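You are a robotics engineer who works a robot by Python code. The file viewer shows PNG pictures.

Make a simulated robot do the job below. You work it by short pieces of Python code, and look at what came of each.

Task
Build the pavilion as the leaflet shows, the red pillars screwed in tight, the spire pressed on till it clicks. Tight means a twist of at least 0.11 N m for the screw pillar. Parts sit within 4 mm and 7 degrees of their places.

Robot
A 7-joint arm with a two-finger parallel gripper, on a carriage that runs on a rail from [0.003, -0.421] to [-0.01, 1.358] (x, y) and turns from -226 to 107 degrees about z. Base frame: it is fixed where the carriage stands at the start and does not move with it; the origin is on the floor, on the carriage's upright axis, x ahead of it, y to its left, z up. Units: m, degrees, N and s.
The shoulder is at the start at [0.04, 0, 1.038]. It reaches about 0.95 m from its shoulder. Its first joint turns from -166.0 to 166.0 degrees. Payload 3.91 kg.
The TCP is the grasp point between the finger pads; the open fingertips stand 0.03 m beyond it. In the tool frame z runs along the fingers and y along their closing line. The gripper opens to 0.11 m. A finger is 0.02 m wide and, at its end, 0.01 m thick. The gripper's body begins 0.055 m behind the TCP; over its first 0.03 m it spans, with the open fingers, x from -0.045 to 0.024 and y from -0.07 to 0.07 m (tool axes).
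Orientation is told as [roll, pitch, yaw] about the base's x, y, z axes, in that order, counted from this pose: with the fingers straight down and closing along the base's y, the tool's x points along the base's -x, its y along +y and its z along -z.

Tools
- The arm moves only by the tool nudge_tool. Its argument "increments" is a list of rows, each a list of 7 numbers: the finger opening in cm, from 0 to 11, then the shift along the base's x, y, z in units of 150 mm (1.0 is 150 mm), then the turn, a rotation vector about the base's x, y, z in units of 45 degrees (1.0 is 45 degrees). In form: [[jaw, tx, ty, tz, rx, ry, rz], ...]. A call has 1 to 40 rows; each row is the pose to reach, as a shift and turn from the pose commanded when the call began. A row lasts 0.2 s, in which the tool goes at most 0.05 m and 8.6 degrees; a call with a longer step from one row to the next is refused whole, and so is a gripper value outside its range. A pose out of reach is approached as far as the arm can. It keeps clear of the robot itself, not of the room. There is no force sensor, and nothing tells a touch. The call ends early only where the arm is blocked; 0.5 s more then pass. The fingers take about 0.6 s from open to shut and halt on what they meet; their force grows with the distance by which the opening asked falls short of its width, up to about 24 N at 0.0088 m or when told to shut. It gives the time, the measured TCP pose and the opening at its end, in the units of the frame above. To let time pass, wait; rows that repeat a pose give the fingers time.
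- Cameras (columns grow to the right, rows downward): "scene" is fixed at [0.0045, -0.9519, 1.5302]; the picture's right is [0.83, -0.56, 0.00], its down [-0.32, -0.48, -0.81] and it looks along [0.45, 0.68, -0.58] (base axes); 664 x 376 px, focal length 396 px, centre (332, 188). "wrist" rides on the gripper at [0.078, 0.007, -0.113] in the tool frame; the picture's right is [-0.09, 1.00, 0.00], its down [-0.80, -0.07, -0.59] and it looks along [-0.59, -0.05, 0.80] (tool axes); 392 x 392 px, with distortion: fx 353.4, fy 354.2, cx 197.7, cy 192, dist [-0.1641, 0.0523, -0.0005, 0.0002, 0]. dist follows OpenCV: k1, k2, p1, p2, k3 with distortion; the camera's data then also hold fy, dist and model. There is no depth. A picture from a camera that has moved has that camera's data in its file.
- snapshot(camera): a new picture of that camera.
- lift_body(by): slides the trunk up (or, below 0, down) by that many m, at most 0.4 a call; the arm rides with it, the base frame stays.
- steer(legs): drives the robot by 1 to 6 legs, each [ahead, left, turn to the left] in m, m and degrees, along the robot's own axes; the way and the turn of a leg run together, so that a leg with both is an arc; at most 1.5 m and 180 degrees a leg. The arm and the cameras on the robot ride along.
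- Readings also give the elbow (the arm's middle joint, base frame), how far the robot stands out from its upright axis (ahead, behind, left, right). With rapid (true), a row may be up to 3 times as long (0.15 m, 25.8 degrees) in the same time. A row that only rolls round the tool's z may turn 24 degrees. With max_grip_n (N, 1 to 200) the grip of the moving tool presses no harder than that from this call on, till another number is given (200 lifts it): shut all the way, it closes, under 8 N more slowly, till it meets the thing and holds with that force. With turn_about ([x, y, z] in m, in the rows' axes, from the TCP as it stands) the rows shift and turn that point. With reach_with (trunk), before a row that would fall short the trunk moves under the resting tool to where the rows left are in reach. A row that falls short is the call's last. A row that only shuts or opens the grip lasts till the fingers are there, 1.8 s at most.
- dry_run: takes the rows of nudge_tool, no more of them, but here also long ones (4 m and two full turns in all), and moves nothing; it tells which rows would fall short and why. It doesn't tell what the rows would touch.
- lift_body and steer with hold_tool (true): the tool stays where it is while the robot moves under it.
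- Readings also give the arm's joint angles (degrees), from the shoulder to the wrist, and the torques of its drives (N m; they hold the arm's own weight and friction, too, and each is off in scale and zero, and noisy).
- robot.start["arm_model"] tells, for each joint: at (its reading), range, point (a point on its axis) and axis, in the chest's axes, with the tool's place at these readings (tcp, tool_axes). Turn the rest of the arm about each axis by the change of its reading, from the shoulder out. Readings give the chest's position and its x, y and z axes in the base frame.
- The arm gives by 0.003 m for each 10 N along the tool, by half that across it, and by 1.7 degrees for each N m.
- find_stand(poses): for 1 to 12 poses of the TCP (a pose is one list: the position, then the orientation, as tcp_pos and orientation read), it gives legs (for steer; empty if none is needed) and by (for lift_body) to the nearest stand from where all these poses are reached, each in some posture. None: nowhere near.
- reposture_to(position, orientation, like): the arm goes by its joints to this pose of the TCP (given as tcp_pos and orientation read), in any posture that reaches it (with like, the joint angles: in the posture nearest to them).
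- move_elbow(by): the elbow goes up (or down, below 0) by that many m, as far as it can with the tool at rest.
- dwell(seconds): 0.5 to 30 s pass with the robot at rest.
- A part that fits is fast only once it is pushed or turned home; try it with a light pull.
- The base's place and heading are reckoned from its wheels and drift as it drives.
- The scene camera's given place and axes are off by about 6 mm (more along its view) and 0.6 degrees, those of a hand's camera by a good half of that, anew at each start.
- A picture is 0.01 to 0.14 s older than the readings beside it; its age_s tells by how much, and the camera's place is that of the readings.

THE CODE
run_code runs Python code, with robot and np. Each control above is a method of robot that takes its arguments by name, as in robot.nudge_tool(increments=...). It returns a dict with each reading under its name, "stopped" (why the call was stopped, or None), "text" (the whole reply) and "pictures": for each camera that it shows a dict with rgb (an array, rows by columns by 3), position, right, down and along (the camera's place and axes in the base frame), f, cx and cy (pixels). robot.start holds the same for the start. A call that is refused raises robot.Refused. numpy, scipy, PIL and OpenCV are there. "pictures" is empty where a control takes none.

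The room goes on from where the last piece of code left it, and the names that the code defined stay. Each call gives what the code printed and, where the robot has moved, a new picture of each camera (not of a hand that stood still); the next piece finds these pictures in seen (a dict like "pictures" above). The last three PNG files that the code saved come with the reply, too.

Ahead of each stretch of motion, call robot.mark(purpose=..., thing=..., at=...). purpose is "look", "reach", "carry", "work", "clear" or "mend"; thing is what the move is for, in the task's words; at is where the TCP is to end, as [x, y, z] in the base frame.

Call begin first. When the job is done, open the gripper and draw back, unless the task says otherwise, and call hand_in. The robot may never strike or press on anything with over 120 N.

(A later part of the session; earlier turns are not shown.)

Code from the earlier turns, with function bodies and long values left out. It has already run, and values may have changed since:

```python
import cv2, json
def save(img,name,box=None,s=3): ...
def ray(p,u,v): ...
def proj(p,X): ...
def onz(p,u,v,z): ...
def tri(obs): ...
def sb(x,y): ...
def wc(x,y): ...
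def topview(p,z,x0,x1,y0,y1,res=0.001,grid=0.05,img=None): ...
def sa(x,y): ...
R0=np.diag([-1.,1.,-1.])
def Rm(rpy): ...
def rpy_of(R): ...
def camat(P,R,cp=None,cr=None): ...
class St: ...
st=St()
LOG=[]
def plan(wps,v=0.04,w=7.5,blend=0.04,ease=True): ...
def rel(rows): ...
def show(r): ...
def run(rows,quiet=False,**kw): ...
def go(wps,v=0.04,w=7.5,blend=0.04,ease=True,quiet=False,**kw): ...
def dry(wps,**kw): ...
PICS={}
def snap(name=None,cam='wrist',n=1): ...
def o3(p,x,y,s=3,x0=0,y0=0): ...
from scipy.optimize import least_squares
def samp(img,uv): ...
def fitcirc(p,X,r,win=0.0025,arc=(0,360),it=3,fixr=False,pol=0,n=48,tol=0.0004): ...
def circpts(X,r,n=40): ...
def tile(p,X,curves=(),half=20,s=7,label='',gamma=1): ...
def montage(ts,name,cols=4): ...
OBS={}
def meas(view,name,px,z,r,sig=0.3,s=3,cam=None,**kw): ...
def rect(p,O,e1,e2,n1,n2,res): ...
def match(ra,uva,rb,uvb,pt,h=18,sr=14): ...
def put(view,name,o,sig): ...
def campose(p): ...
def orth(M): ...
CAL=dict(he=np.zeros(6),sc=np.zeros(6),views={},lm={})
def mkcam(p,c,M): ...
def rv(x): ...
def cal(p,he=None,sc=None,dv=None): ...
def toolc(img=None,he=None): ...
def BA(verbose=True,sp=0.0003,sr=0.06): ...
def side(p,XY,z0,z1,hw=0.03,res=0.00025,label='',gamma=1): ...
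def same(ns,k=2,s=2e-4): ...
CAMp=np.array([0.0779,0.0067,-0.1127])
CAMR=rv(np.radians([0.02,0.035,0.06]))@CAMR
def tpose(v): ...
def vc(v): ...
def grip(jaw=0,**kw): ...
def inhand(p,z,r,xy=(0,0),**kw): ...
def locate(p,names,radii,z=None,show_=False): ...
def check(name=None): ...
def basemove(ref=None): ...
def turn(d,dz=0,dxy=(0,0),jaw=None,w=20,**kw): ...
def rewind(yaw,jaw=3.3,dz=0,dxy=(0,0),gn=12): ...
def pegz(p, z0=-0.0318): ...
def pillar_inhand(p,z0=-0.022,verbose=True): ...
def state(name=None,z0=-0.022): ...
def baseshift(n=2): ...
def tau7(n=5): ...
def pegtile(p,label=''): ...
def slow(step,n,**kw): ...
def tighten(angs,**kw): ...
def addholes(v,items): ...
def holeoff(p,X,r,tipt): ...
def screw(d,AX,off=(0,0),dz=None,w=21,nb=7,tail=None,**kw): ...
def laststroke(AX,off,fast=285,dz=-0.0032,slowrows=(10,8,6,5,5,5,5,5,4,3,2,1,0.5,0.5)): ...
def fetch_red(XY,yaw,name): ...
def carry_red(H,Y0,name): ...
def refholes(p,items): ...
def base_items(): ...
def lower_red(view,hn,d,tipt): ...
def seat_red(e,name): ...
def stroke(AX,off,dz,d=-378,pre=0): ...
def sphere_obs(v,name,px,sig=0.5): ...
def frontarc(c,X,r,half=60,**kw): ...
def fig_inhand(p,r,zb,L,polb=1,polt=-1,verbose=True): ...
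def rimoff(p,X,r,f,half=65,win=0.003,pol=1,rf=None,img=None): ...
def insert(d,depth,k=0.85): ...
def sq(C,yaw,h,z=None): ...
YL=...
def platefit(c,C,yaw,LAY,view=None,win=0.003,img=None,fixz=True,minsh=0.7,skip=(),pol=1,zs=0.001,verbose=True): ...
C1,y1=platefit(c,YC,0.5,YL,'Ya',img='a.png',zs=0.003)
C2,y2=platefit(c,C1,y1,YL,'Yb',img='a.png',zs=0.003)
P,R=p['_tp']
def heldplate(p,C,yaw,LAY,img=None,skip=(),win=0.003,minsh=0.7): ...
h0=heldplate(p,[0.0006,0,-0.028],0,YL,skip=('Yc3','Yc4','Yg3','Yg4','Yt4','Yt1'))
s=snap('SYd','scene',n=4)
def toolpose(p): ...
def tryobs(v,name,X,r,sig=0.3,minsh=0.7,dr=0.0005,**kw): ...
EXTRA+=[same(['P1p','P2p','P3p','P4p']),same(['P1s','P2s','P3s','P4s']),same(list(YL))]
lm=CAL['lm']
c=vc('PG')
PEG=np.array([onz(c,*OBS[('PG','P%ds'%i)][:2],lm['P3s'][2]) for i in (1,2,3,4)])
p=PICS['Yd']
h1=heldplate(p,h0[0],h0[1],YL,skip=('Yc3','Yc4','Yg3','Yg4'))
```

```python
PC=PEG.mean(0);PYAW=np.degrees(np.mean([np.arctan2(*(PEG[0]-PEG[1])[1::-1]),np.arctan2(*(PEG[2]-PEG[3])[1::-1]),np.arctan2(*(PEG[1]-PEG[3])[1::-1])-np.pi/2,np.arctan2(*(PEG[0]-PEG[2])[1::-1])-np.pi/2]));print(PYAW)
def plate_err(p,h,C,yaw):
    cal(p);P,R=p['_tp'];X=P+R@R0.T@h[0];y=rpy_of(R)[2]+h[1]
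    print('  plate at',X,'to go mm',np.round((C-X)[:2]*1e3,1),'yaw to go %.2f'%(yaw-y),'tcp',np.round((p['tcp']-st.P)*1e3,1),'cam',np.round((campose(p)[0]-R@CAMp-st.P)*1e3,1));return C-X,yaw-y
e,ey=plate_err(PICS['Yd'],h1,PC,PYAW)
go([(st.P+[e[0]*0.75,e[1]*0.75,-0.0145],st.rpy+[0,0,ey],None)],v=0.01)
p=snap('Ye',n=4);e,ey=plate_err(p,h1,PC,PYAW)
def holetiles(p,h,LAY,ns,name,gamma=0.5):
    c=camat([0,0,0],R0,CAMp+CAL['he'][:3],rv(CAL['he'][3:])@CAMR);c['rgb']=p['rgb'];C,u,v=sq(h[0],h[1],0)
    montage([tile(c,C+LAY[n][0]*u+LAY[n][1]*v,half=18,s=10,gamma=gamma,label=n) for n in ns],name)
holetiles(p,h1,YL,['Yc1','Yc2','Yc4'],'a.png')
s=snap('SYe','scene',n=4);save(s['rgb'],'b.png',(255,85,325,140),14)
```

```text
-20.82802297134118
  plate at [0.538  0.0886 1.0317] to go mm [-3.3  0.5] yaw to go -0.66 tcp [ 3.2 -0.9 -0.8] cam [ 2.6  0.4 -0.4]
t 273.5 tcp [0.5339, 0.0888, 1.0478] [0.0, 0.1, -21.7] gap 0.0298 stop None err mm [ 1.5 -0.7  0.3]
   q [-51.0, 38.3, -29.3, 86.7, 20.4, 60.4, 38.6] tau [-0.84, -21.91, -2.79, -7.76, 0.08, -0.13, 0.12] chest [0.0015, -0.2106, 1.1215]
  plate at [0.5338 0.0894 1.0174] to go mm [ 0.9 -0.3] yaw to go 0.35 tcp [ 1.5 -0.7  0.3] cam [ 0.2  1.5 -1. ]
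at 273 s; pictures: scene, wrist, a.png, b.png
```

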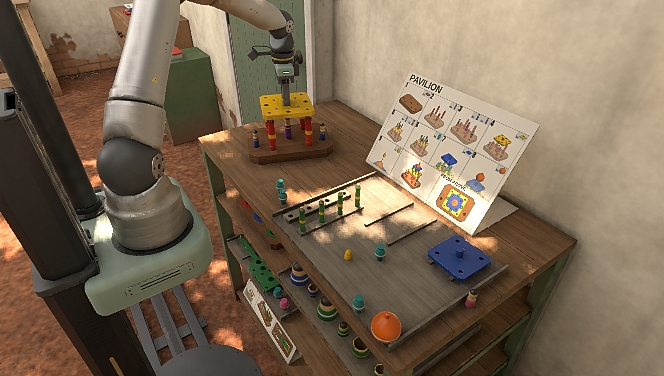

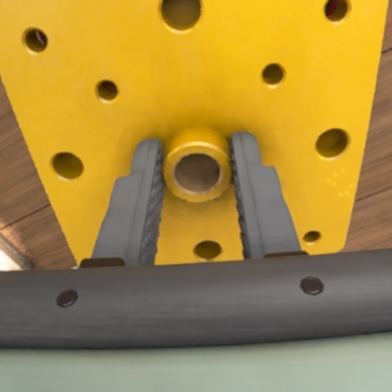

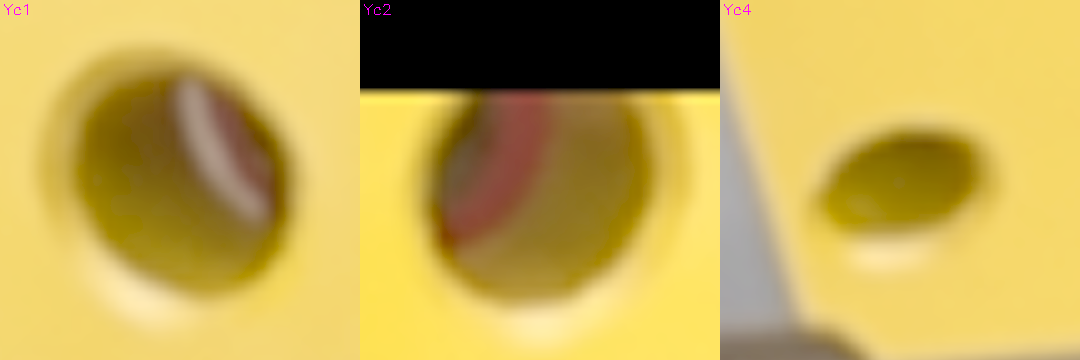

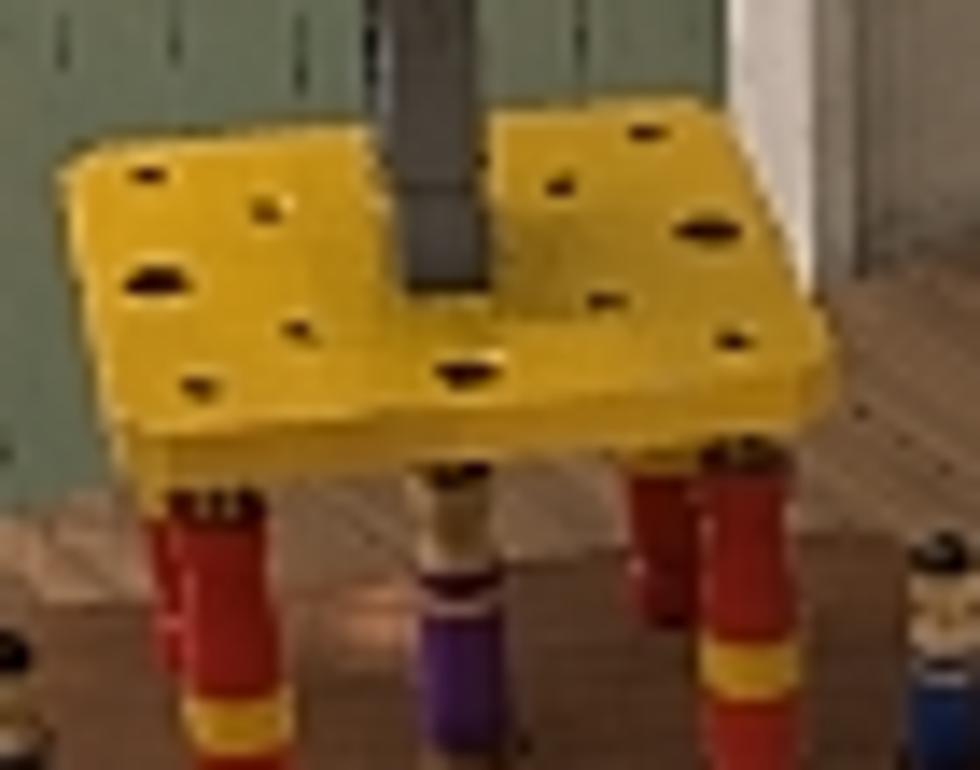

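```python
P0=st.P.copy();r0=st.rpy.copy()
go([(P0+[0.0005,-0.0002,-0.002],r0+[0,0,0.25],None),(P0+[0.0005,-0.0002,-0.009],None,None)],v=0.004,blend=0.001)
p=snap('Yf',n=3);e,ey=plate_err(p,h1,PC,PYAW);h=heldplate(p,h1[0],h1[1],YL,skip=('Yc3','Yc4','Yg3','Yg4'))
holetiles(p,h1,YL,['Yc1','Yc2','Yc4'],'a.png')
```

```text
t 274.7 tcp [0.535, 0.0886, 1.0379] [0.0, 0.0, -21.4] gap 0.0298 stop None err mm [ 2.1 -0.7 -0.6]
   q [-50.7, 38.9, -28.9, 87.2, 20.6, 59.3, 38.0] tau [-0.14, -21.68, -2.82, -7.63, 0.15, 0.09, 0.07] chest [0.0029, -0.2118, 1.1223]
  plate at [0.5343 0.0892 1.008 ] to go mm [ 0.3 -0.2] yaw to go -0.06 tcp [ 2.1 -0.7 -0.6] cam [-0.5  1.3 -1.2]
  plate [ 0.001  -0.0001 -0.0299] yaw 0.58 ['Yc1', 'Yc2', 'Yg1', 'Yg2', 'Yt1', 'Yt2', 'Yt3', 'Yt4'] rms px 0.36
  held [  0.98  -0.06 -29.83] rot deg [-0.15 -0.39  0.55] sd [0.06 0.05 0.12] [0.17 0.14 0.06]
at 275 s; pictures: scene, wrist, a.png
```

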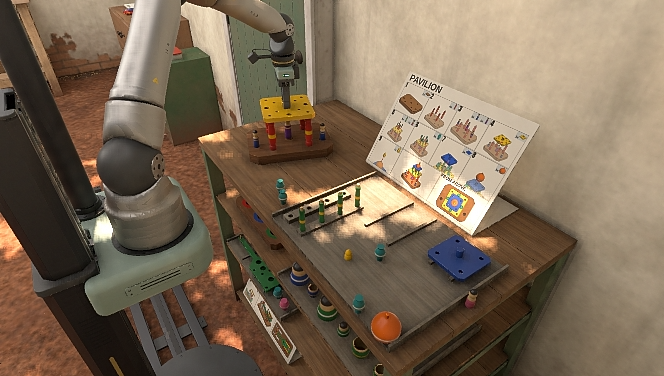

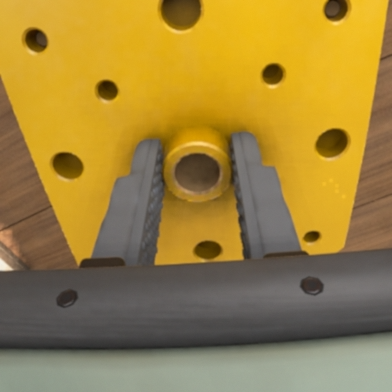

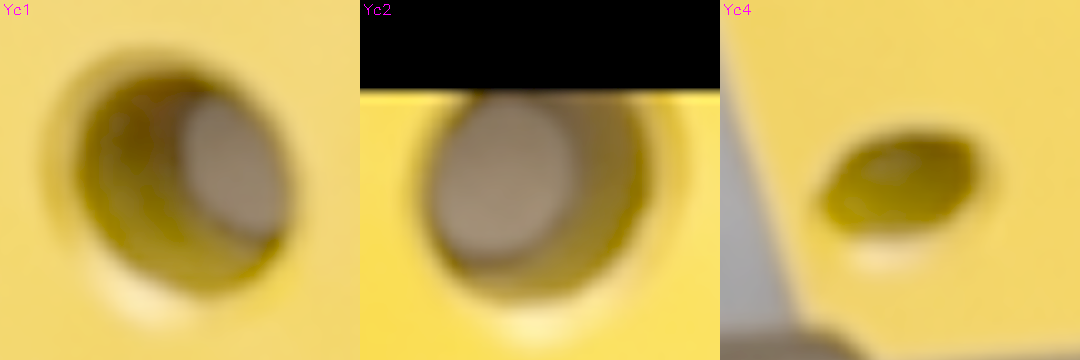

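```python
go([(st.P+[0,0,-0.0075],None,None)],v=0.005)
p=snap('Yg',n=3);e,ey=plate_err(p,h1,PC,PYAW);h=heldplate(p,h1[0],h1[1],YL,skip=('Yc3','Yc4','Yg3','Yg4'))
holetiles(p,h1,YL,['Yc1','Yc2','Yc4'],'a.png')
```

```text
t 275.6 tcp [0.5337, 0.0898, 1.0332] [0.1, 0.1, -21.3] gap 0.0298 stop None err mm [0.8 0.5 2.2]
   q [-50.4, 39.4, -28.5, 87.3, 21.0, 58.7, 37.7] tau [-0.93, -18.9, -2.59, -6.59, -0.05, 0.09, 0.2] chest [0.0027, -0.2119, 1.1225]
  plate at [0.534  0.0892 1.0025] to go mm [ 0.7 -0.2] yaw to go -0.10 tcp [0.8 0.5 2.2] cam [0.1 0.1 0.9]
  plate [ 0.0008 -0.0001 -0.0298] yaw 0.62 ['Yc1', 'Yc2', 'Yg1', 'Yg2', 'Yt2', 'Yt3', 'Yt4'] rms px 0.34
  held [  0.81  -0.09 -29.72] rot deg [-0.08 -0.49  0.6 ] sd [0.06 0.07 0.13] [0.21 0.14 0.07]
at 276 s; pictures: scene, wrist, a.png
```

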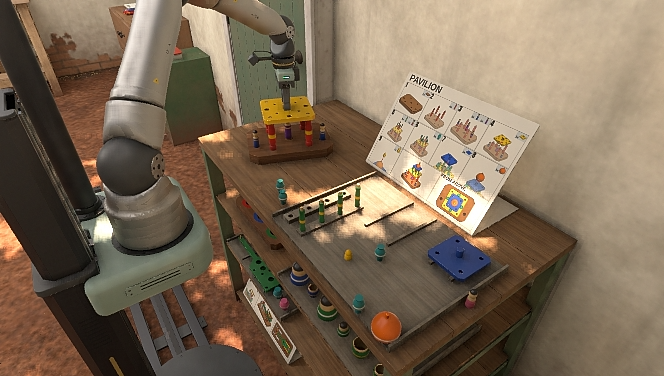

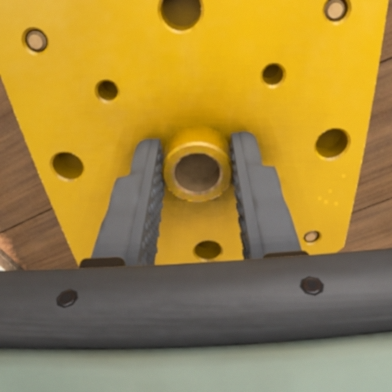

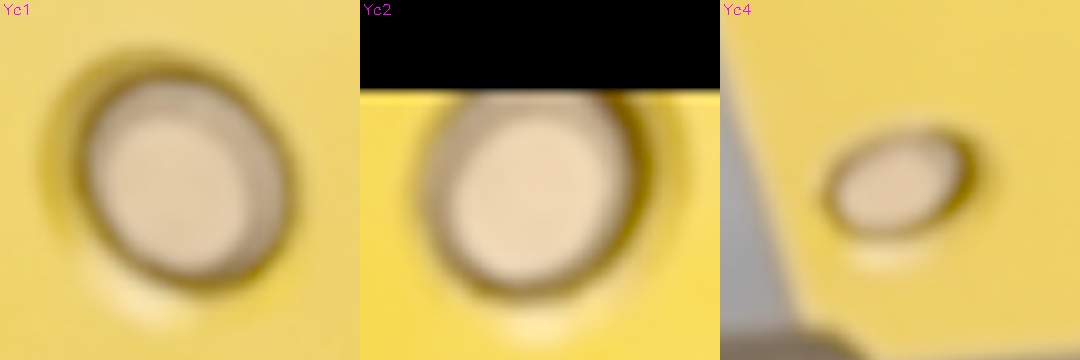

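```python
robot.mark(purpose='clear',thing='yellow floor',at=list(st.P+[0,0,0.05]))
grip(4.6,quiet=True)
p=snap('Yh',n=3)
C3,y3=platefit(cal(p),[0.5343,0.0891,1.0025],-20.8,YL,skip=('Yc3','Yc4','Yg3','Yg4'),zs=0.002)
GP=[lm['G4p'],lm['G3p'],np.array([0.4063,-0.3106,0.9486]),lm['G1p']];print(GP)
T=np.r_[GP[0][:2],0.930]
robot.mark(purpose='reach',thing='green pillar',at=list(T))
go([(st.P+[0,0,0.04],None,4.6),([0.525,-0.07,1.07],[0,0,-15],4),(np.r_[T[:2],1.01],[0,0,-10],3.4),(T,None,3.2)],blend=0.035)
p=snap('Ga1',n=3);c=cal(p)
a=fitcirc(c,GP[0],0.004,win=0.002);print(a)
montage([tile(c,GP[0]-[0,0,0.025],half=70,s=6),cv2.resize(side(c,a[0],0.87,0.96,hw=0.045),(840,840))],'a.png')
```

```text
plate [0.534  0.0888 1.0014] yaw -20.90 ['Yc1', 'Yc2', 'Yg1', 'Yg2', 'Yt1', 'Yt2', 'Yt3'] rms px 0.25
[array([ 0.5182, -0.3102,  0.9482]), array([ 0.4623, -0.3106,  0.9482]), array([ 0.4063, -0.3106,  0.9486]), array([ 0.3504, -0.3114,  0.9482])]
t 279.8 tcp [0.518, -0.3088, 0.9284] [0.1, 0.2, -10.2] gap 0.0327 stop None err mm [-0.2  1.4 -1.6]
   q [-8.2, 38.4, -25.4, 110.1, 26.0, 37.4, -23.3] tau [-0.13, -18.89, -2.24, -5.13, 0.07, -0.01, 0.08] chest [0.0014, -0.2113, 1.1223]
(array([ 0.5191, -0.3105,  0.9482]), np.float64(0.003952504899481715), 6.319612740332978e-05, np.float64(0.7916666666666666))
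at 280 s; pictures: scene, wrist, a.png
```

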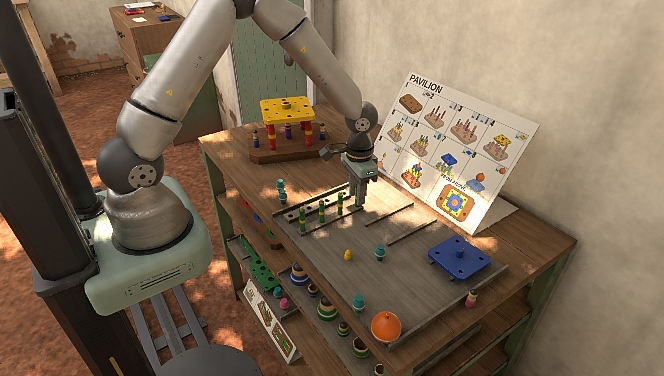

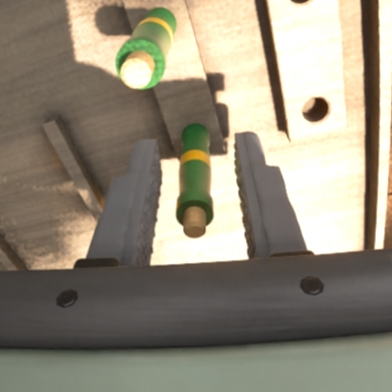

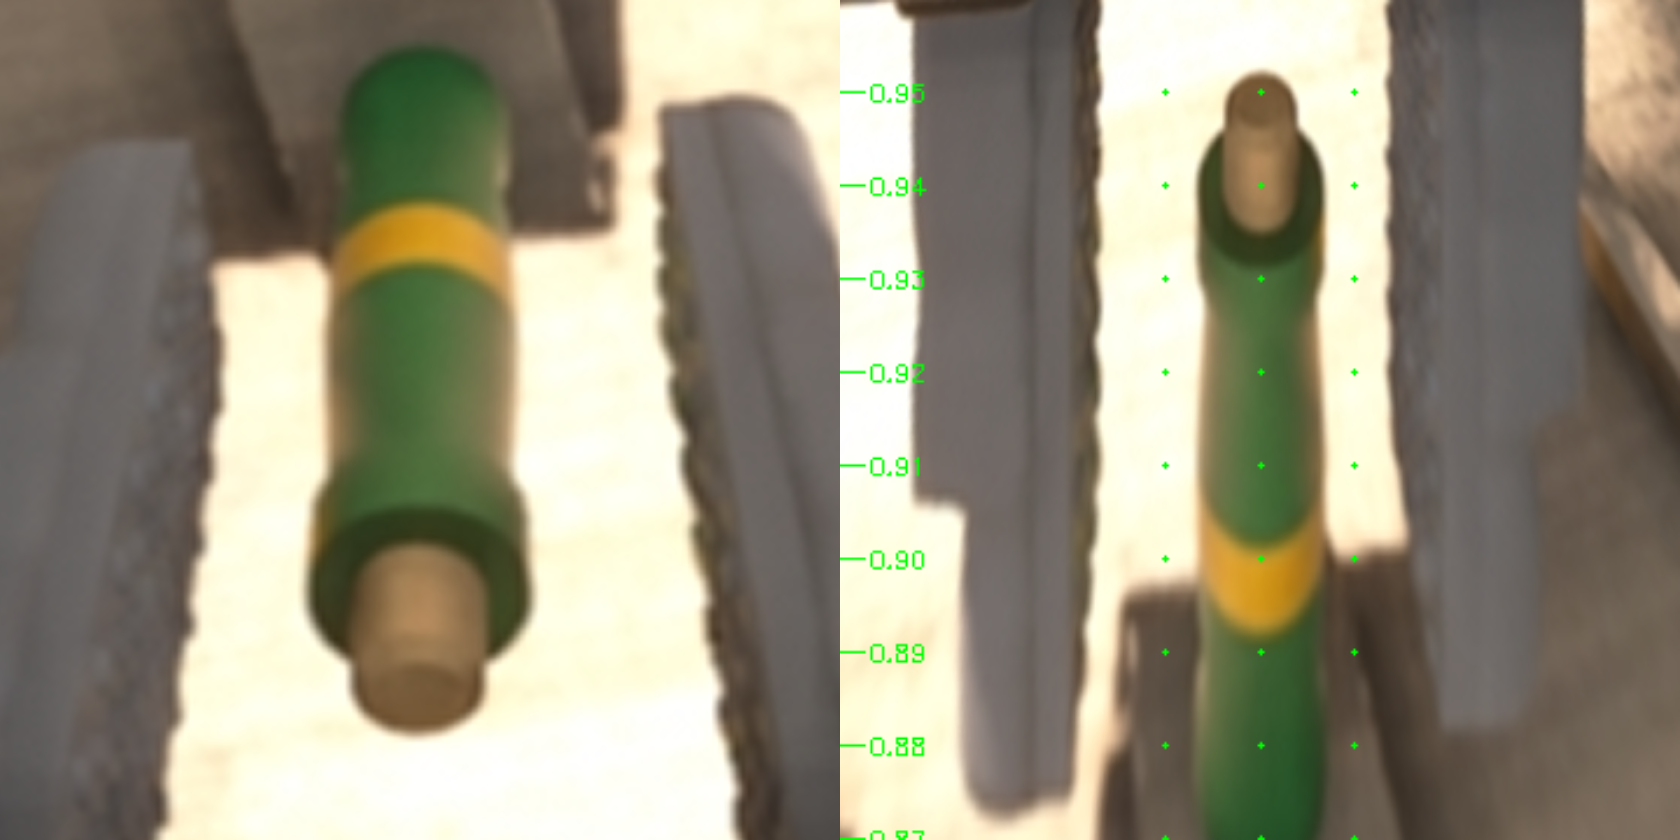

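```python
def z_on_axis(c,Y,XY):
    o=c['position'];d=Y-o;t=((np.array(XY[:2])-o[:2])@d[:2])/(d[:2]@d[:2]);return o+t*d
b=fitcirc(c,np.r_[a[0][:2],0.9395],0.0067,win=0.0012);print(b,z_on_axis(c,b[0],a[0]))
b=frontarc(c,np.r_[a[0][:2],0.881],0.0066,win=0.002,pol=1);print(b,z_on_axis(c,b[0],a[0]))
ZGb=z_on_axis(c,b[0],a[0])[2];LG=0.9482-ZGb
def green_inhand(p,zt,verbose=True):
    c=toolc(p)
    X1,_,_,s1=fitcirc(c,[0,0,zt],0.004,win=0.0025,fixr=True)
    X1,_,_,s1=fitcirc(c,X1,0.004,win=0.0008,fixr=True)
    X2,_,_,s2=fitcirc(c,[X1[0],X1[1],zt+LG],0.0066,arc=(-65,65),fixr=True,win=0.0015)
    if verbose: print('  peg',np.round(X1*1e3,2),round(s1,2),'foot',np.round(X2*1e3,2),round(s2,2))
    return X1,X2
zt=p['_tp'][0][2]-0.9482
grip(0,max_grip_n=12,quiet=True)
pg=snap('Gg1',n=2);X1,X2=green_inhand(pg,zt)
YC2=np.array([0.5341,0.0889,1.002]);_,uu,vv=sq(YC2,-20.85,0)
def hole(n): return YC2+YL[n][0]*uu+YL[n][1]*vv
H=hole('Yg4');Y0=-21
f=np.r_[X1[:2],zt+LG]
Tg=H+[0,0,0.040]-Rm([0,0,Y0])@f
robot.mark(purpose='carry',thing='green pillar',at=list(Tg-[0,0,0.04]))
go([(st.P+[0,0,0.10],None,None),([0.545,-0.10,1.115],[0,0,Y0],None),(Tg+[0,0,0.025],None,None),(Tg,None,None)],blend=0.04)
p=snap('Gh1',n=3);X1,X2=green_inhand(p,zt)
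c=cal(p);C3,y3=platefit(c,YC2,-20.85,YL,img='a.png',zs=0.001)
P,R=p['_tp'];montage([tile(c,P+R@f,[circpts(P+R@f,0.0066,20),circpts(P+R@(f+[0,0,0.009]),0.004,20)],half=35,s=9)],'b.png')
s=snap(None,'scene',n=4);montage([side(cal(s),P,0.99,1.12,hw=0.04)],'c.png');print(P+R@f)
```

```text
(array([ 0.5197, -0.3106,  0.9395]), np.float64(0.006946804611108519), 7.116885540067898e-05, np.float64(0.7291666666666666)) [ 0.5191 -0.3104  0.9403]
(array([ 0.5175, -0.31  ,  0.881 ]), 0.0066, 6.326417790875118e-05, np.float64(1.0)) [ 0.5191 -0.3104  0.8777]
  peg [ -2.12  -0.06 -19.86] 0.94 foot [-2.12 -0.29 50.62] 1.0
t 284.9 tcp [0.5779, 0.1077, 1.0924] [0.0, 0.0, -21.1] gap 0.0134 stop None err mm [ 1.9 -1.7 -0.2]
   q [-46.7, 42.8, -28.0, 70.4, 19.6, 71.4, 40.0] tau [-0.03, -21.34, -2.42, -8.06, 0.25, -0.14, 0.14] chest [0.0012, -0.2097, 1.1217]
  peg [  1.92   0.24 -19.86] 0.73 foot [ 1.04  1.07 50.62] 0.42
  plate [0.5344 0.0883 1.0023] yaw -20.90 ['Yc3', 'Yc4', 'Yg3', 'Yg4', 'Yt2', 'Yt3', 'Yt4'] rms px 0.19
[0.5792 0.108  1.0415]
at 285 s; pictures: scene, wrist, a.png, b.png, c.png
```

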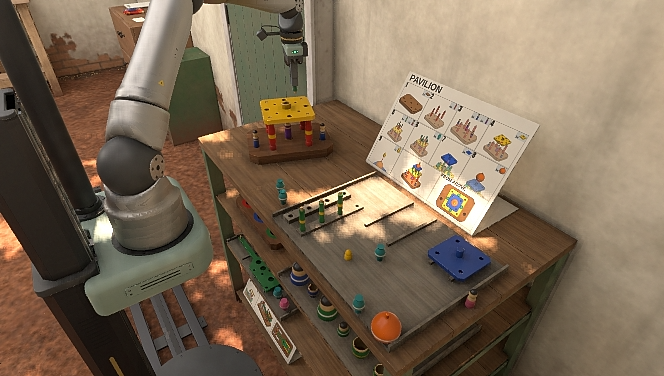

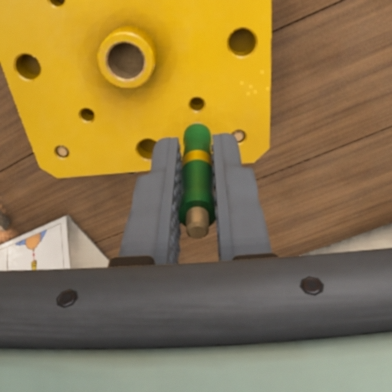

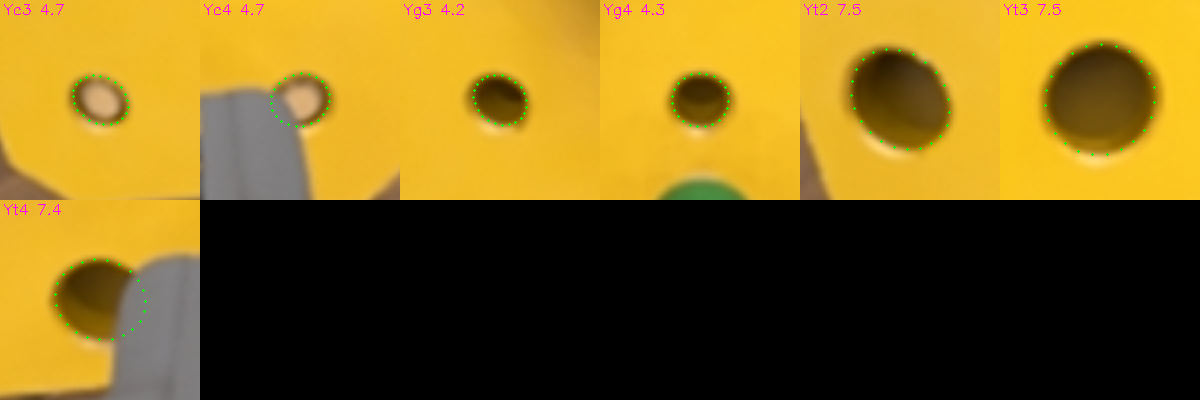

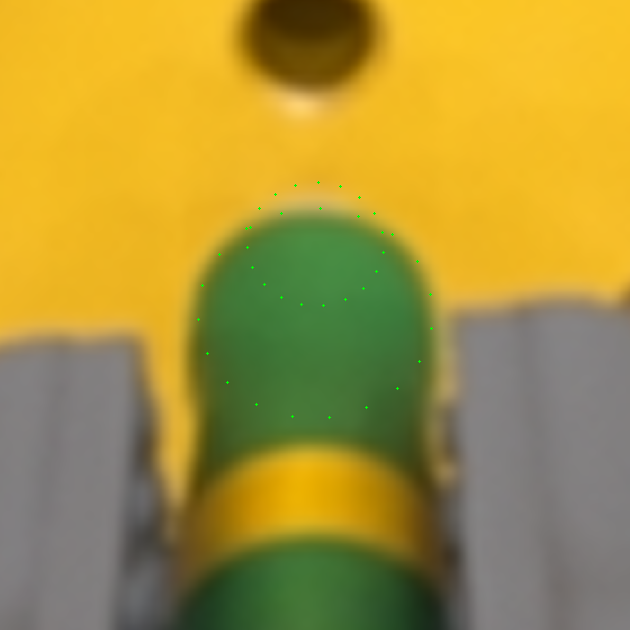

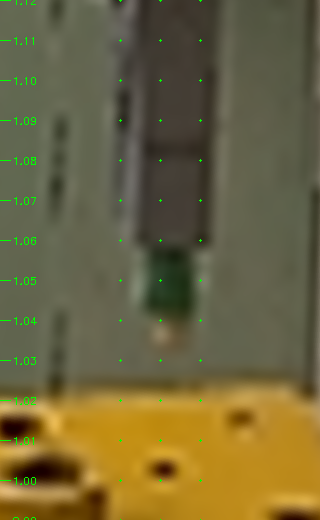

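```python
LG=0.0696
def green_inhand(p,zt,x0=0,verbose=True):
    c=toolc(p);best=None
    for dx in (0,-0.0015,0.0015,-0.003,0.003):
        a=fitcirc(c,[x0+dx,0,zt+0.0079],0.007,win=0.001,fixr=True,arc=(-130,130))
        b=fitcirc(c,[a[0][0],a[0][1],zt],0.004,win=0.0007,fixr=True)
        sc=a[3]+b[3]-np.linalg.norm(a[0][:2]-b[0][:2])*300
        if best is None or sc>best[0]: best=(sc,a,b)
        if sc>1.65: break
    _,a,b=best
    X2,_,_,s2=fitcirc(c,[b[0][0],b[0][1],zt+LG],0.007,arc=(-65,65),fixr=True,win=0.0012)
    if verbose: print('  peg',np.round(b[0]*1e3,2),round(b[3],2),'rim',np.round(a[0]*1e3,2),round(a[3],2),'foot',np.round(X2*1e3,2),round(s2,2))
    return b[0],X2
X1,X2=green_inhand(p,zt,-0.002)
f=np.r_[X2[:2]*0.7+X1[:2]*0.3,zt+LG]
def to_hole(p,n,f,skip=()):
    c=cal(p);P,R=p['_tp'];C,y=platefit(c,YC2,-20.87,YL,zs=0.0005,skip=skip,verbose=True);_,u,v=sq(C,y,0)
    e=C+YL[n][0]*u+YL[n][1]*v-(P+R@f);print('  to go mm',np.round(e*1e3,1));return e
e=to_hole(p,'Yg4',f)
go([(st.P+[e[0]*0.6,e[1]*0.6,e[2]+0.0007+0.008+0.003],None,None)],v=0.02)
p=snap('Gi1',n=3);e=to_hole(p,'Yg4',f,skip=('Yg4',))
```

```text
peg [ -2.29  -0.1  -19.86] 0.98 rim [ -2.24  -0.24 -11.96] 0.88 foot [-2.3  -0.16 49.74] 1.0
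  plate [0.5344 0.0883 1.0022] yaw -20.90 ['Yc3', 'Yc4', 'Yg3', 'Yg4', 'Yt2', 'Yt3', 'Yt4'] rms px 0.19
  to go mm [ -1.1   0.1 -40.2]
t 286.2 tcp [0.5768, 0.1085, 1.062] [-0.1, 0.0, -21.0] gap 0.0134 stop None err mm [ 1.4 -0.9 -2.1]
   q [-46.6, 44.1, -27.3, 72.7, 20.1, 67.9, 39.5] tau [-0.31, -22.95, -2.45, -7.76, 0.17, -0.13, 0.05] chest [0.0013, -0.2097, 1.1217]
  plate [0.5339 0.0881 1.0016] yaw -20.84 ['Yc3', 'Yg1', 'Yg3', 'Yt2', 'Yt3'] rms px 0.13
  to go mm [ -1.    0.2 -11.4]
at 286 s; pictures: scene, wrist
```

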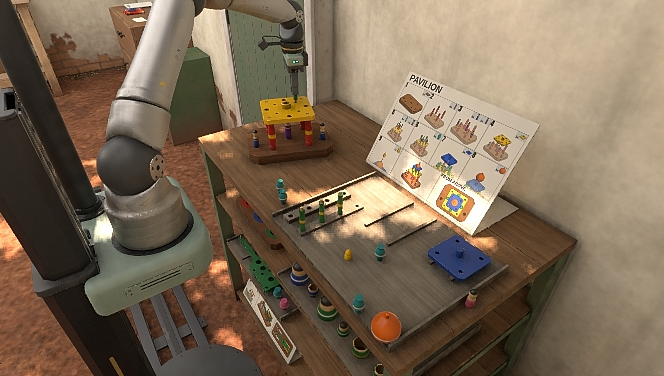

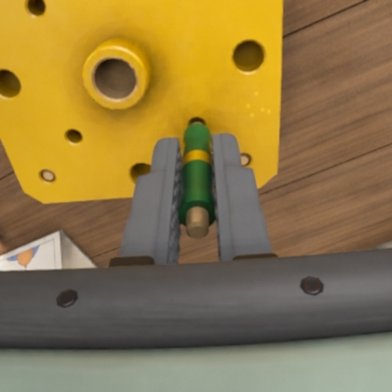

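```python
def peg_in(e,n,f,zt,name):
    P0=st.P.copy();s=e[:2]*0.8;t0=st.last['joint torques'][1]
    go([(P0+[s[0],s[1],min(0,e[2]+0.0105)],None,None),(P0+[s[0],s[1],e[2]+0.0045],None,None)],v=0.004,blend=0.001,quiet=True)
    p=snap(name+'a',n=2);e2=to_hole(p,n,f,skip=(n,));X1,_=green_inhand(p,zt,f[0]);dt=st.last['joint torques'][1]-t0;print('  dtau2 %.2f'%dt)
    if e2[2]<-0.0068 or dt>2.6: print('CAUGHT?');return False
    go([(st.P+[e2[0]*0.5,e2[1]*0.5,e2[2]-0.0008],None,None)],v=0.004,quiet=True)
    p=snap(name+'b',n=2);e3=to_hole(p,n,f,skip=(n,));X1,_=green_inhand(p,zt,f[0]);print('  dtau2 %.2f'%(st.last['joint torques'][1]-t0))
    return e3[2]>-0.002
ok=peg_in(e,'Yg4',f,zt,'Gj1');print(ok)
```

```text
plate [0.5336 0.09   1.0016] yaw -20.72 ['Yc3', 'Yc4', 'Yg1', 'Yg3', 'Yt3', 'Yt4'] rms px 0.45
  to go mm [ 0.4  0.3 -7.9]
  peg [ -2.31  -0.1  -19.86] 1.0 rim [ -2.25  -0.22 -11.96] 0.79 foot [-2.08  0.06 49.74] 0.77
  dtau2 4.89
CAUGHT?
False
at 287 s; pictures: scene, wrist
```

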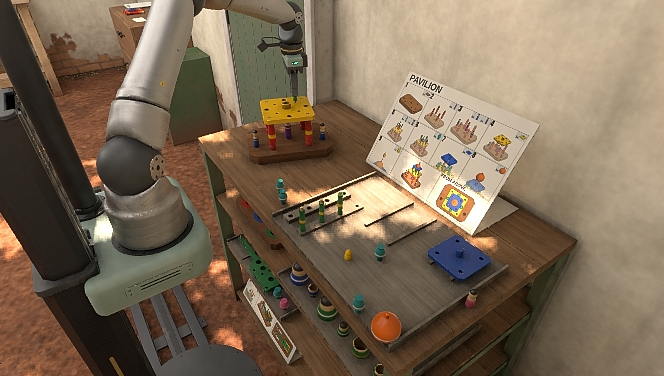

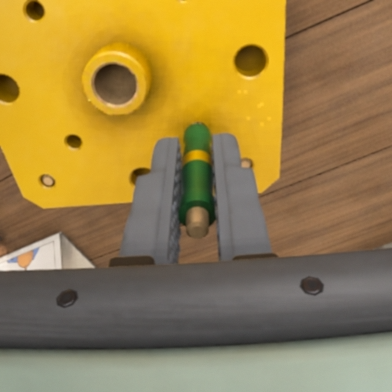

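```python
show(st.last)
ts=[]
for v in ['Gi1','Gj1a']:
    p=PICS[v];c=cal(p);P,R=p['_tp'];C,y=platefit(c,YC2,-20.87,YL,zs=0.0005,skip=('Yg4','Yt4','Yc4'));_,u,w_=sq(C,y,0);Hh=C+0.034*u+0.034*w_;print((Hh-P-R@f)*1e3)
    ts.append(tile(c,Hh,[circpts(Hh,0.0044,20)],half=20,s=12,gamma=0.7));ts.append(tile(c,Hh,half=20,s=12,gamma=0.7))
montage(ts,'a.png',2)
s=snap(None,'scene',n=4);montage([side(cal(s),Hh,0.98,1.05,hw=0.03,res=0.00015)],'c.png')
```

```text
t 287.1 tcp [0.5755, 0.1109, 1.0599] [-0.1, -0.3, -21.1] gap 0.0134 stop None err mm [0.9 1.4 2.6]
   q [-46.9, 44.0, -27.3, 73.5, 20.0, 67.0, 39.6] tau [-1.02, -18.06, -0.99, -5.93, 0.47, 0.14, 0.11] chest [0.0011, -0.2099, 1.1218]
  plate [0.5339 0.0881 1.0016] yaw -20.84 ['Yc3', 'Yg1', 'Yg3', 'Yt2', 'Yt3'] rms px 0.13
[ -0.9526   0.1669 -11.3579]
  plate [0.5337 0.09   1.0015] yaw -20.83 ['Yc3', 'Yg1', 'Yg3', 'Yt3'] rms px 0.18
[ 0.5452  0.1399 -8.0334]
at 287 s; pictures: a.png, c.png
```

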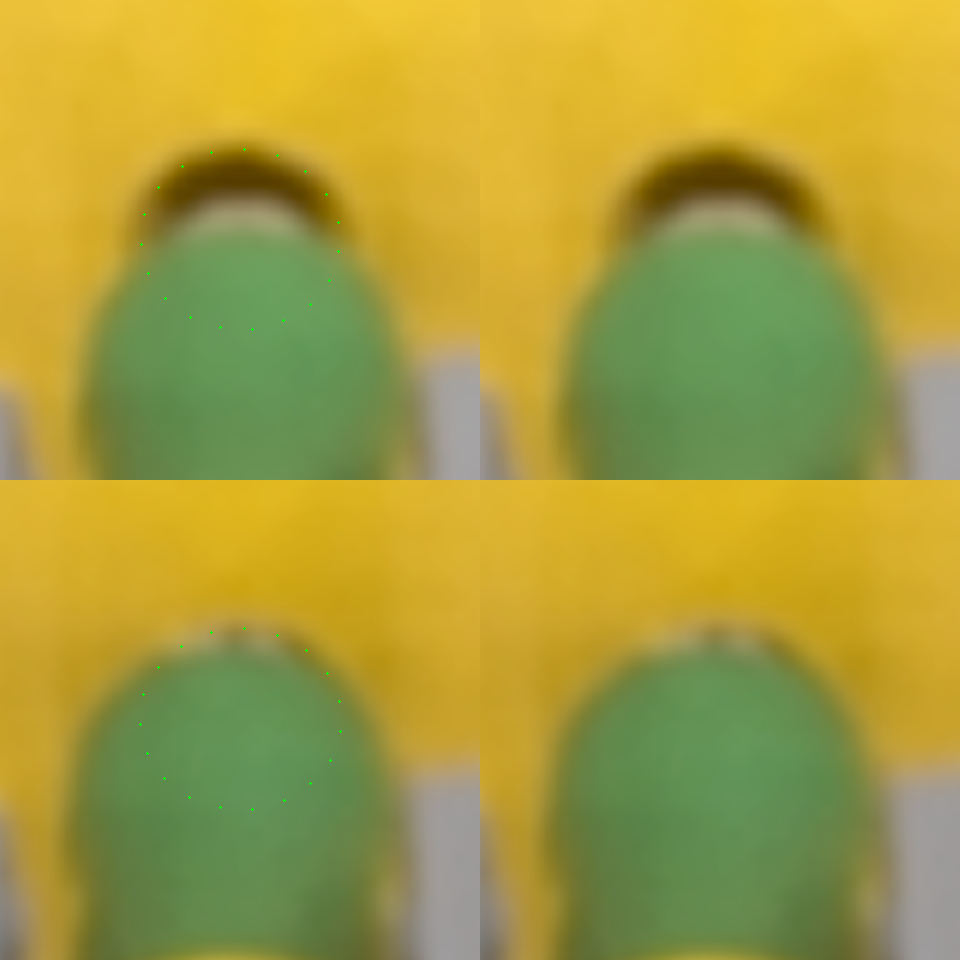

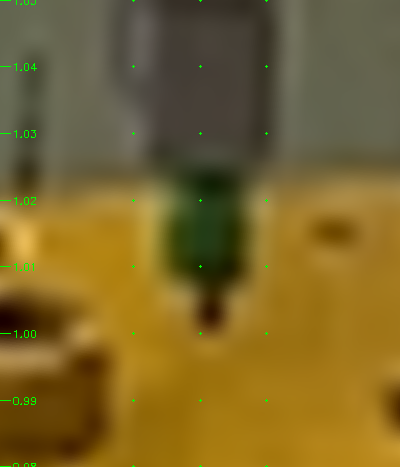

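```python
go([(st.P+[0.0010,0.0001,0],None,None)],v=0.0006,ease=False)
p=snap('Gj1c',n=3);e=to_hole(p,'Yg4',f,skip=('Yg4','Yt4','Yc4'));green_inhand(p,zt,f[0])
c=cal(p);P,R=p['_tp'];montage([tile(c,P+R@f,half=20,s=12,gamma=0.7)],'a.png')
```

```text
t 287.6 tcp [0.5757, 0.1107, 1.0598] [0.1, -0.1, -21.0] gap 0.0134 stop None err mm [0.1 1.1 2.5]
   q [-46.8, 44.0, -27.2, 73.5, 20.2, 67.1, 39.5] tau [-0.79, -18.95, -0.4, -5.8, 0.53, 0.3, 0.06] chest [0.0012, -0.2099, 1.1218]
  plate [0.5342 0.0897 1.0014] yaw -20.77 ['Yc3', 'Yg1', 'Yg3', 'Yt3'] rms px 0.17
  to go mm [ 0.4  0.1 -8. ]
  peg [ -2.27  -0.1  -19.86] 0.98 rim [ -2.27  -0.22 -11.96] 0.9 foot [-1.65  0.34 49.74] 0.83
at 288 s; pictures: scene, wrist, a.png
```

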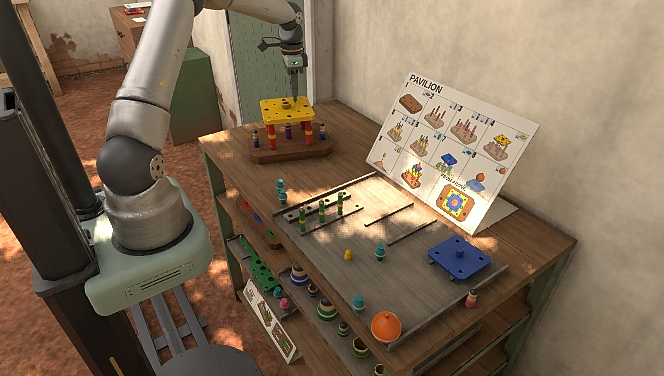

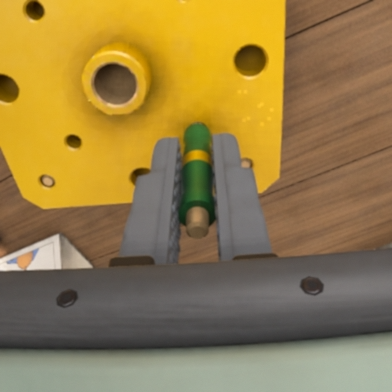

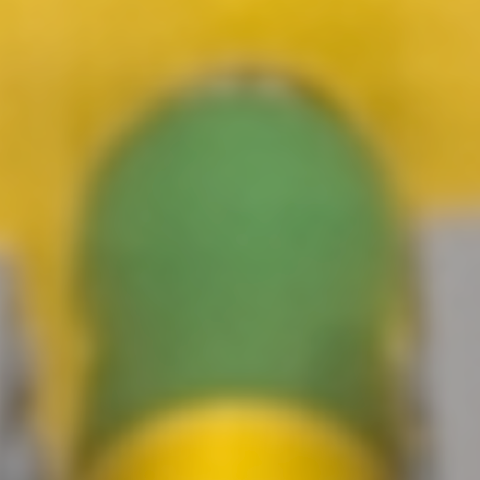

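```python
AM=robot.start['arm_model']
def fk(q,chest):
    pts=[np.array(x,float) for x in AM['point']];ax=[np.array(x,float)/np.linalg.norm(x) for x in AM['axis']];tcp=np.array(AM['tcp'],float)
    for i in range(7):
        Rr=rv(ax[i]*np.radians(q[i]-AM['at'][i]));o=pts[i].copy()
        for j in range(i+1,7): pts[j]=o+Rr@(pts[j]-o);ax[j]=Rr@ax[j]
        tcp=o+Rr@(tcp-o)
    return [x+chest for x in pts],ax,tcp+chest
def force(r,tau0,tipz=0.058):
    pts,ax,tcp=fk(r['joint angles'],np.array(r['chest position']));X=tcp-[0,0,tipz]
    J=np.array([np.cross(a,X-o) for a,o in zip(ax,pts)]);sig=np.array([0.45,0.6,0.5,0.45,0.1,0.1,0.05])
    dt=np.array(r['joint torques'])-tau0
    F,*_=np.linalg.lstsq(J/sig[:,None],-dt/sig,rcond=None);sd=np.sqrt(np.diag(np.linalg.inv((J/sig[:,None]).T@(J/sig[:,None]))))
    return F,sd,(-dt-J@F)
free=[l[2] for l in LOG[-6:]]
for r in free: print(r['time'],r['tcp_pos'],r['joint torques'])
tau0=np.mean([LOG[-4][2]['joint torques'],LOG[-3][2]['joint torques']],0)
for r in free[-2:]: print(force(r,tau0))
```

```text
279.8 [0.518, -0.3088, 0.9284] [-0.13, -18.89, -2.24, -5.13, 0.07, -0.01, 0.08]
281.2 [0.518, -0.309, 0.9285] [-0.26, -18.16, -2.15, -5.42, 0.17, -0.02, 0.14]
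284.9 [0.5779, 0.1077, 1.0924] [-0.03, -21.34, -2.42, -8.06, 0.25, -0.14, 0.14]
286.2 [0.5768, 0.1085, 1.062] [-0.31, -22.95, -2.45, -7.76, 0.17, -0.13, 0.05]
287.1 [0.5755, 0.1109, 1.0599] [-1.02, -18.06, -0.99, -5.93, 0.47, 0.14, 0.11]
287.6 [0.5757, 0.1107, 1.0598] [-0.79, -18.95, -0.4, -5.8, 0.53, 0.3, 0.06]
(array([ 1.2808, -0.7358,  6.3445]), array([0.3624, 0.346 , 0.819 ]), array([ 0.0476, -0.2482,  0.0088,  0.2532,  0.0118, -0.0126, -0.015 ]))
(array([ 1.9709, -0.7175,  5.399 ]), array([0.3619, 0.3462, 0.8188]), array([-0.3934,  0.1359, -0.5071,  0.0085, -0.0049, -0.0015,  0.0352]))
at 288 s; pictures: none, as the robot has not moved
```

```python
r=go([(st.P+[0.0011,-0.0003,0],None,None)],v=0.0006,ease=False)
print(force(r,tau0)[0])
p=snap('Gj1d',n=3);e=to_hole(p,'Yg4',f,skip=('Yg4','Yt4','Yc4'));green_inhand(p,zt,f[0])
c=cal(p);P,R=p['_tp'];montage([tile(c,P+R@f,half=20,s=12,gamma=0.7)],'a.png')
```

```text
t 288.3 tcp [0.5776, 0.1089, 1.0567] [0.0, 0.3, -21.0] gap 0.0134 stop None err mm [ 0.9 -0.4 -0.6]
   q [-46.4, 44.5, -27.0, 73.0, 20.4, 67.4, 39.3] tau [0.26, -22.54, -2.02, -8.28, 0.18, -0.18, 0.04] chest [0.0013, -0.2097, 1.1216]
[-0.215   0.0247 -0.5777]
  plate [0.5348 0.0886 1.0022] yaw -20.67 ['Yc3', 'Yg1', 'Yg3', 'Yt3'] rms px 0.12
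  to go mm [-0.6 -0.1 -4.8]
  peg [ -2.22  -0.09 -19.86] 0.96 rim [ -2.23  -0.23 -11.96] 0.83 foot [-2.18 -0.16 49.74] 1.0
at 288 s; pictures: scene, wrist, a.png
```

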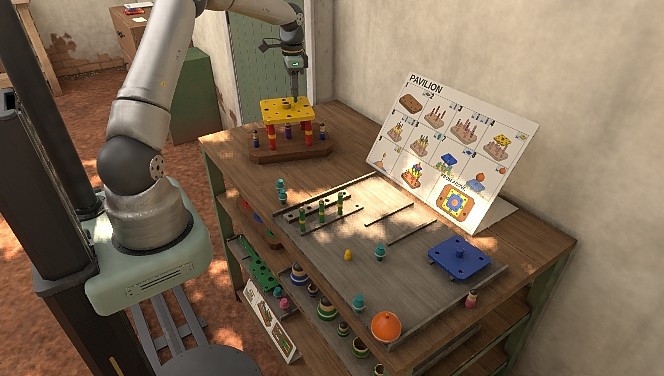

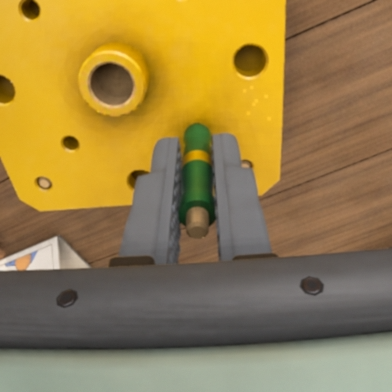

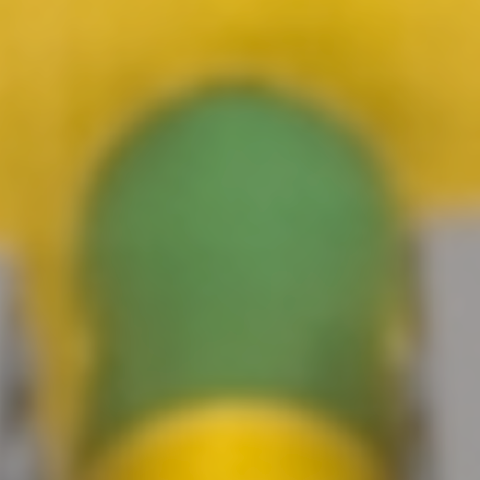

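```python
r=go([(st.P+[0,0,-0.0052],None,None)],v=0.004)
print(force(r,tau0)[0])
p=snap('Gj1e',n=3);e=to_hole(p,'Yg4',f,skip=('Yg4','Yt4','Yc4'));green_inhand(p,zt,f[0])
```

```text
t 289.5 tcp [0.5764, 0.1089, 1.0529] [0.2, 0.2, -21.1] gap 0.0134 stop None err mm [-0.3 -0.4  0.8]
   q [-47.4, 44.9, -28.6, 73.6, 21.8, 66.8, 38.4] tau [0.07, -20.88, -2.46, -6.21, 0.15, -0.1, 0.05] chest [0.0012, -0.2097, 1.1221]
[0.1076 0.4573 2.9023]
  plate [0.5346 0.0893 1.002 ] yaw -20.77 ['Yc3', 'Yg1', 'Yg3', 'Yt3'] rms px 0.12
  to go mm [-0.   0.4 -0.9]
  peg [ -2.27  -0.07 -19.86] 1.0 rim [ -2.23  -0.23 -11.96] 0.77 foot [-2.37 -0.11 49.74] 1.0
at 290 s; pictures: scene, wrist
```

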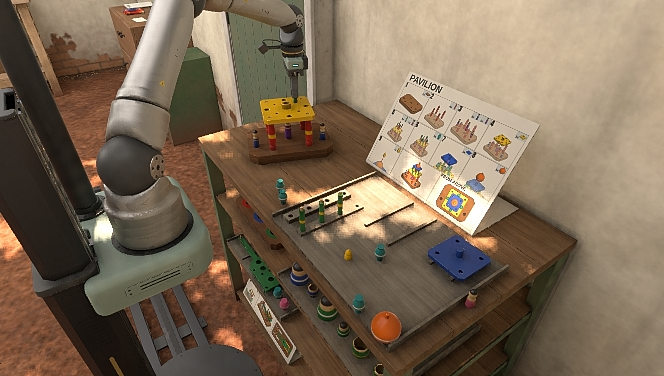

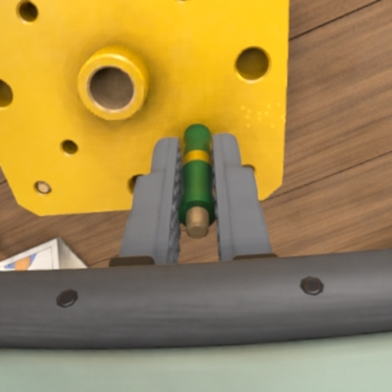

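```python
BIAS=np.array([0.0003,-0.00015,0])
def fetch_green(G,name):
    robot.mark(purpose='clear',thing='green pillar',at=list(st.P+[0,0,0.06]))
    grip(3.0,quiet=True)
    T=np.r_[G[:2],0.930]
    robot.mark(purpose='reach',thing='green pillar',at=list(T))
    m=st.P+(T-st.P)*0.35
    go([(np.r_[st.P[:2],1.128],None,3.0),(np.r_[m[:2],1.115],[0,0,-17],3.2),(np.r_[T[:2],1.01],[0,0,-12],3.2),(T,None,3.2)],blend=0.025)
    p=snap(name,n=2);cal(p);zt=p['_tp'][0][2]-0.9482
    X1,X2=green_inhand(p,zt,(p['_tp'][1].T@(G-p['_tp'][0]))[0]);return zt,X1
def carry_green(n,zt,x0,name):
    grip(0,max_grip_n=12,quiet=True)
    X1,X2=green_inhand(snap(n=2),zt,x0)
    # the pillar stood upright, so both ends share one offset: this fixes its height in the hand
    dz=(X1[0]-X2[0])/((0.0805-X1[0])/(0.1102+zt)-(0.0735-X2[0])/(0.1102+zt+LG));dz=float(np.clip(dz,-0.001,0.001))*0.6
    zt+=dz;X1,X2=green_inhand(snap(n=2),zt,X1[0])
    f=np.r_[X2[:2]*0.7+X1[:2]*0.3,zt+LG];H=hole(n);Y0=-21
    Tg=H+[-0.001,0.0003,0.026]-Rm([0,0,Y0])@f
    robot.mark(purpose='carry',thing='green pillar',at=list(Tg-[0,0,0.025]))
    m=st.P+(Tg-st.P)*0.5
    go([(st.P+[0,0,0.10],None,None),(np.r_[m[:2],1.115],[0,0,Y0],None),(np.r_[Tg[:2],1.115],None,None),(Tg,None,None)],blend=0.025)
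    p=snap(name,n=3);green_inhand(p,zt,f[0]);e=to_hole(p,n,f,skip=SKIP)+BIAS
    go([(st.P+[e[0]*0.7,e[1]*0.7,e[2]+0.0107],None,None)],v=0.01)
    p=snap(name+'i',n=3);e=to_hole(p,n,f,skip=SKIP+(n,))+BIAS
    return zt,f,e
SKIP=('Yg4',)
zt,X1=fetch_green(GP[1],'Ga2')
assert np.abs(X1[:2]).max()<0.004
zt,f,e=carry_green('Yg2',zt,X1[0],'Gh2')
```

```text
t 293.9 tcp [0.461, -0.3125, 0.9271] [0.0, 0.3, -12.2] gap 0.0314 stop None err mm [-1.3 -1.9 -2.9]
   q [-8.4, 33.4, -26.3, 120.7, 27.3, 32.1, -25.5] tau [-0.31, -16.98, -1.79, -4.65, 0.17, -0.08, 0.11] chest [0.0013, -0.2097, 1.122]
  peg [ -1.83   1.37 -20.67] 0.9 rim [ -1.92   1.36 -12.77] 0.88 foot [-2.31  1.35 48.93] 1.0
  peg [ -1.61  -0.13 -20.67] 0.96 rim [ -1.77  -0.06 -12.77] 0.79 foot [-2.13  0.02 48.93] 1.0
  peg [ -2.2   -0.16 -20.07] 0.94 rim [ -2.28  -0.14 -12.17] 0.85 foot [-2.36  0.06 49.53] 1.0
t 298.9 tcp [0.5124, 0.1342, 1.0771] [0.1, -0.1, -21.3] gap 0.0133 stop None err mm [ 1.1  0.3 -0.4]
   q [-54.1, 36.8, -27.1, 83.2, 17.7, 64.1, 45.0] tau [0.04, -20.9, -2.23, -7.47, 0.18, -0.09, 0.08] chest [0.0013, -0.2097, 1.1217]
  peg [ -2.34  -0.16 -20.07] 0.98 rim [ -2.32  -0.21 -12.17] 0.83 foot [-2.63 -0.05 49.53] 1.0
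  plate [0.5349 0.0893 1.0032] yaw -20.82 ['Yc1', 'Yc2', 'Yc3', 'Yg1', 'Yg2', 'Yg3', 'Yt1', 'Yt2', 'Yt3'] rms px 0.21
  to go mm [  0.8  -0.7 -24.3]
t 300.1 tcp [0.5108, 0.1315, 1.0628] [0.1, 0.0, -21.3] gap 0.0133 stop None err mm [-1.2 -1.8 -1.1]
   q [-53.8, 37.5, -26.8, 84.4, 18.1, 62.3, 44.6] tau [-0.81, -20.86, -2.01, -7.41, 0.16, -0.08, 0.13] chest [0.0013, -0.2097, 1.1217]
  plate [0.5335 0.089  1.0024] yaw -20.77 ['Yc1', 'Yc2', 'Yg1', 'Yg3', 'Yt1', 'Yt2'] rms px 0.13
  to go mm [  0.8   1.1 -10.7]
at 300 s; pictures: scene, wrist
```

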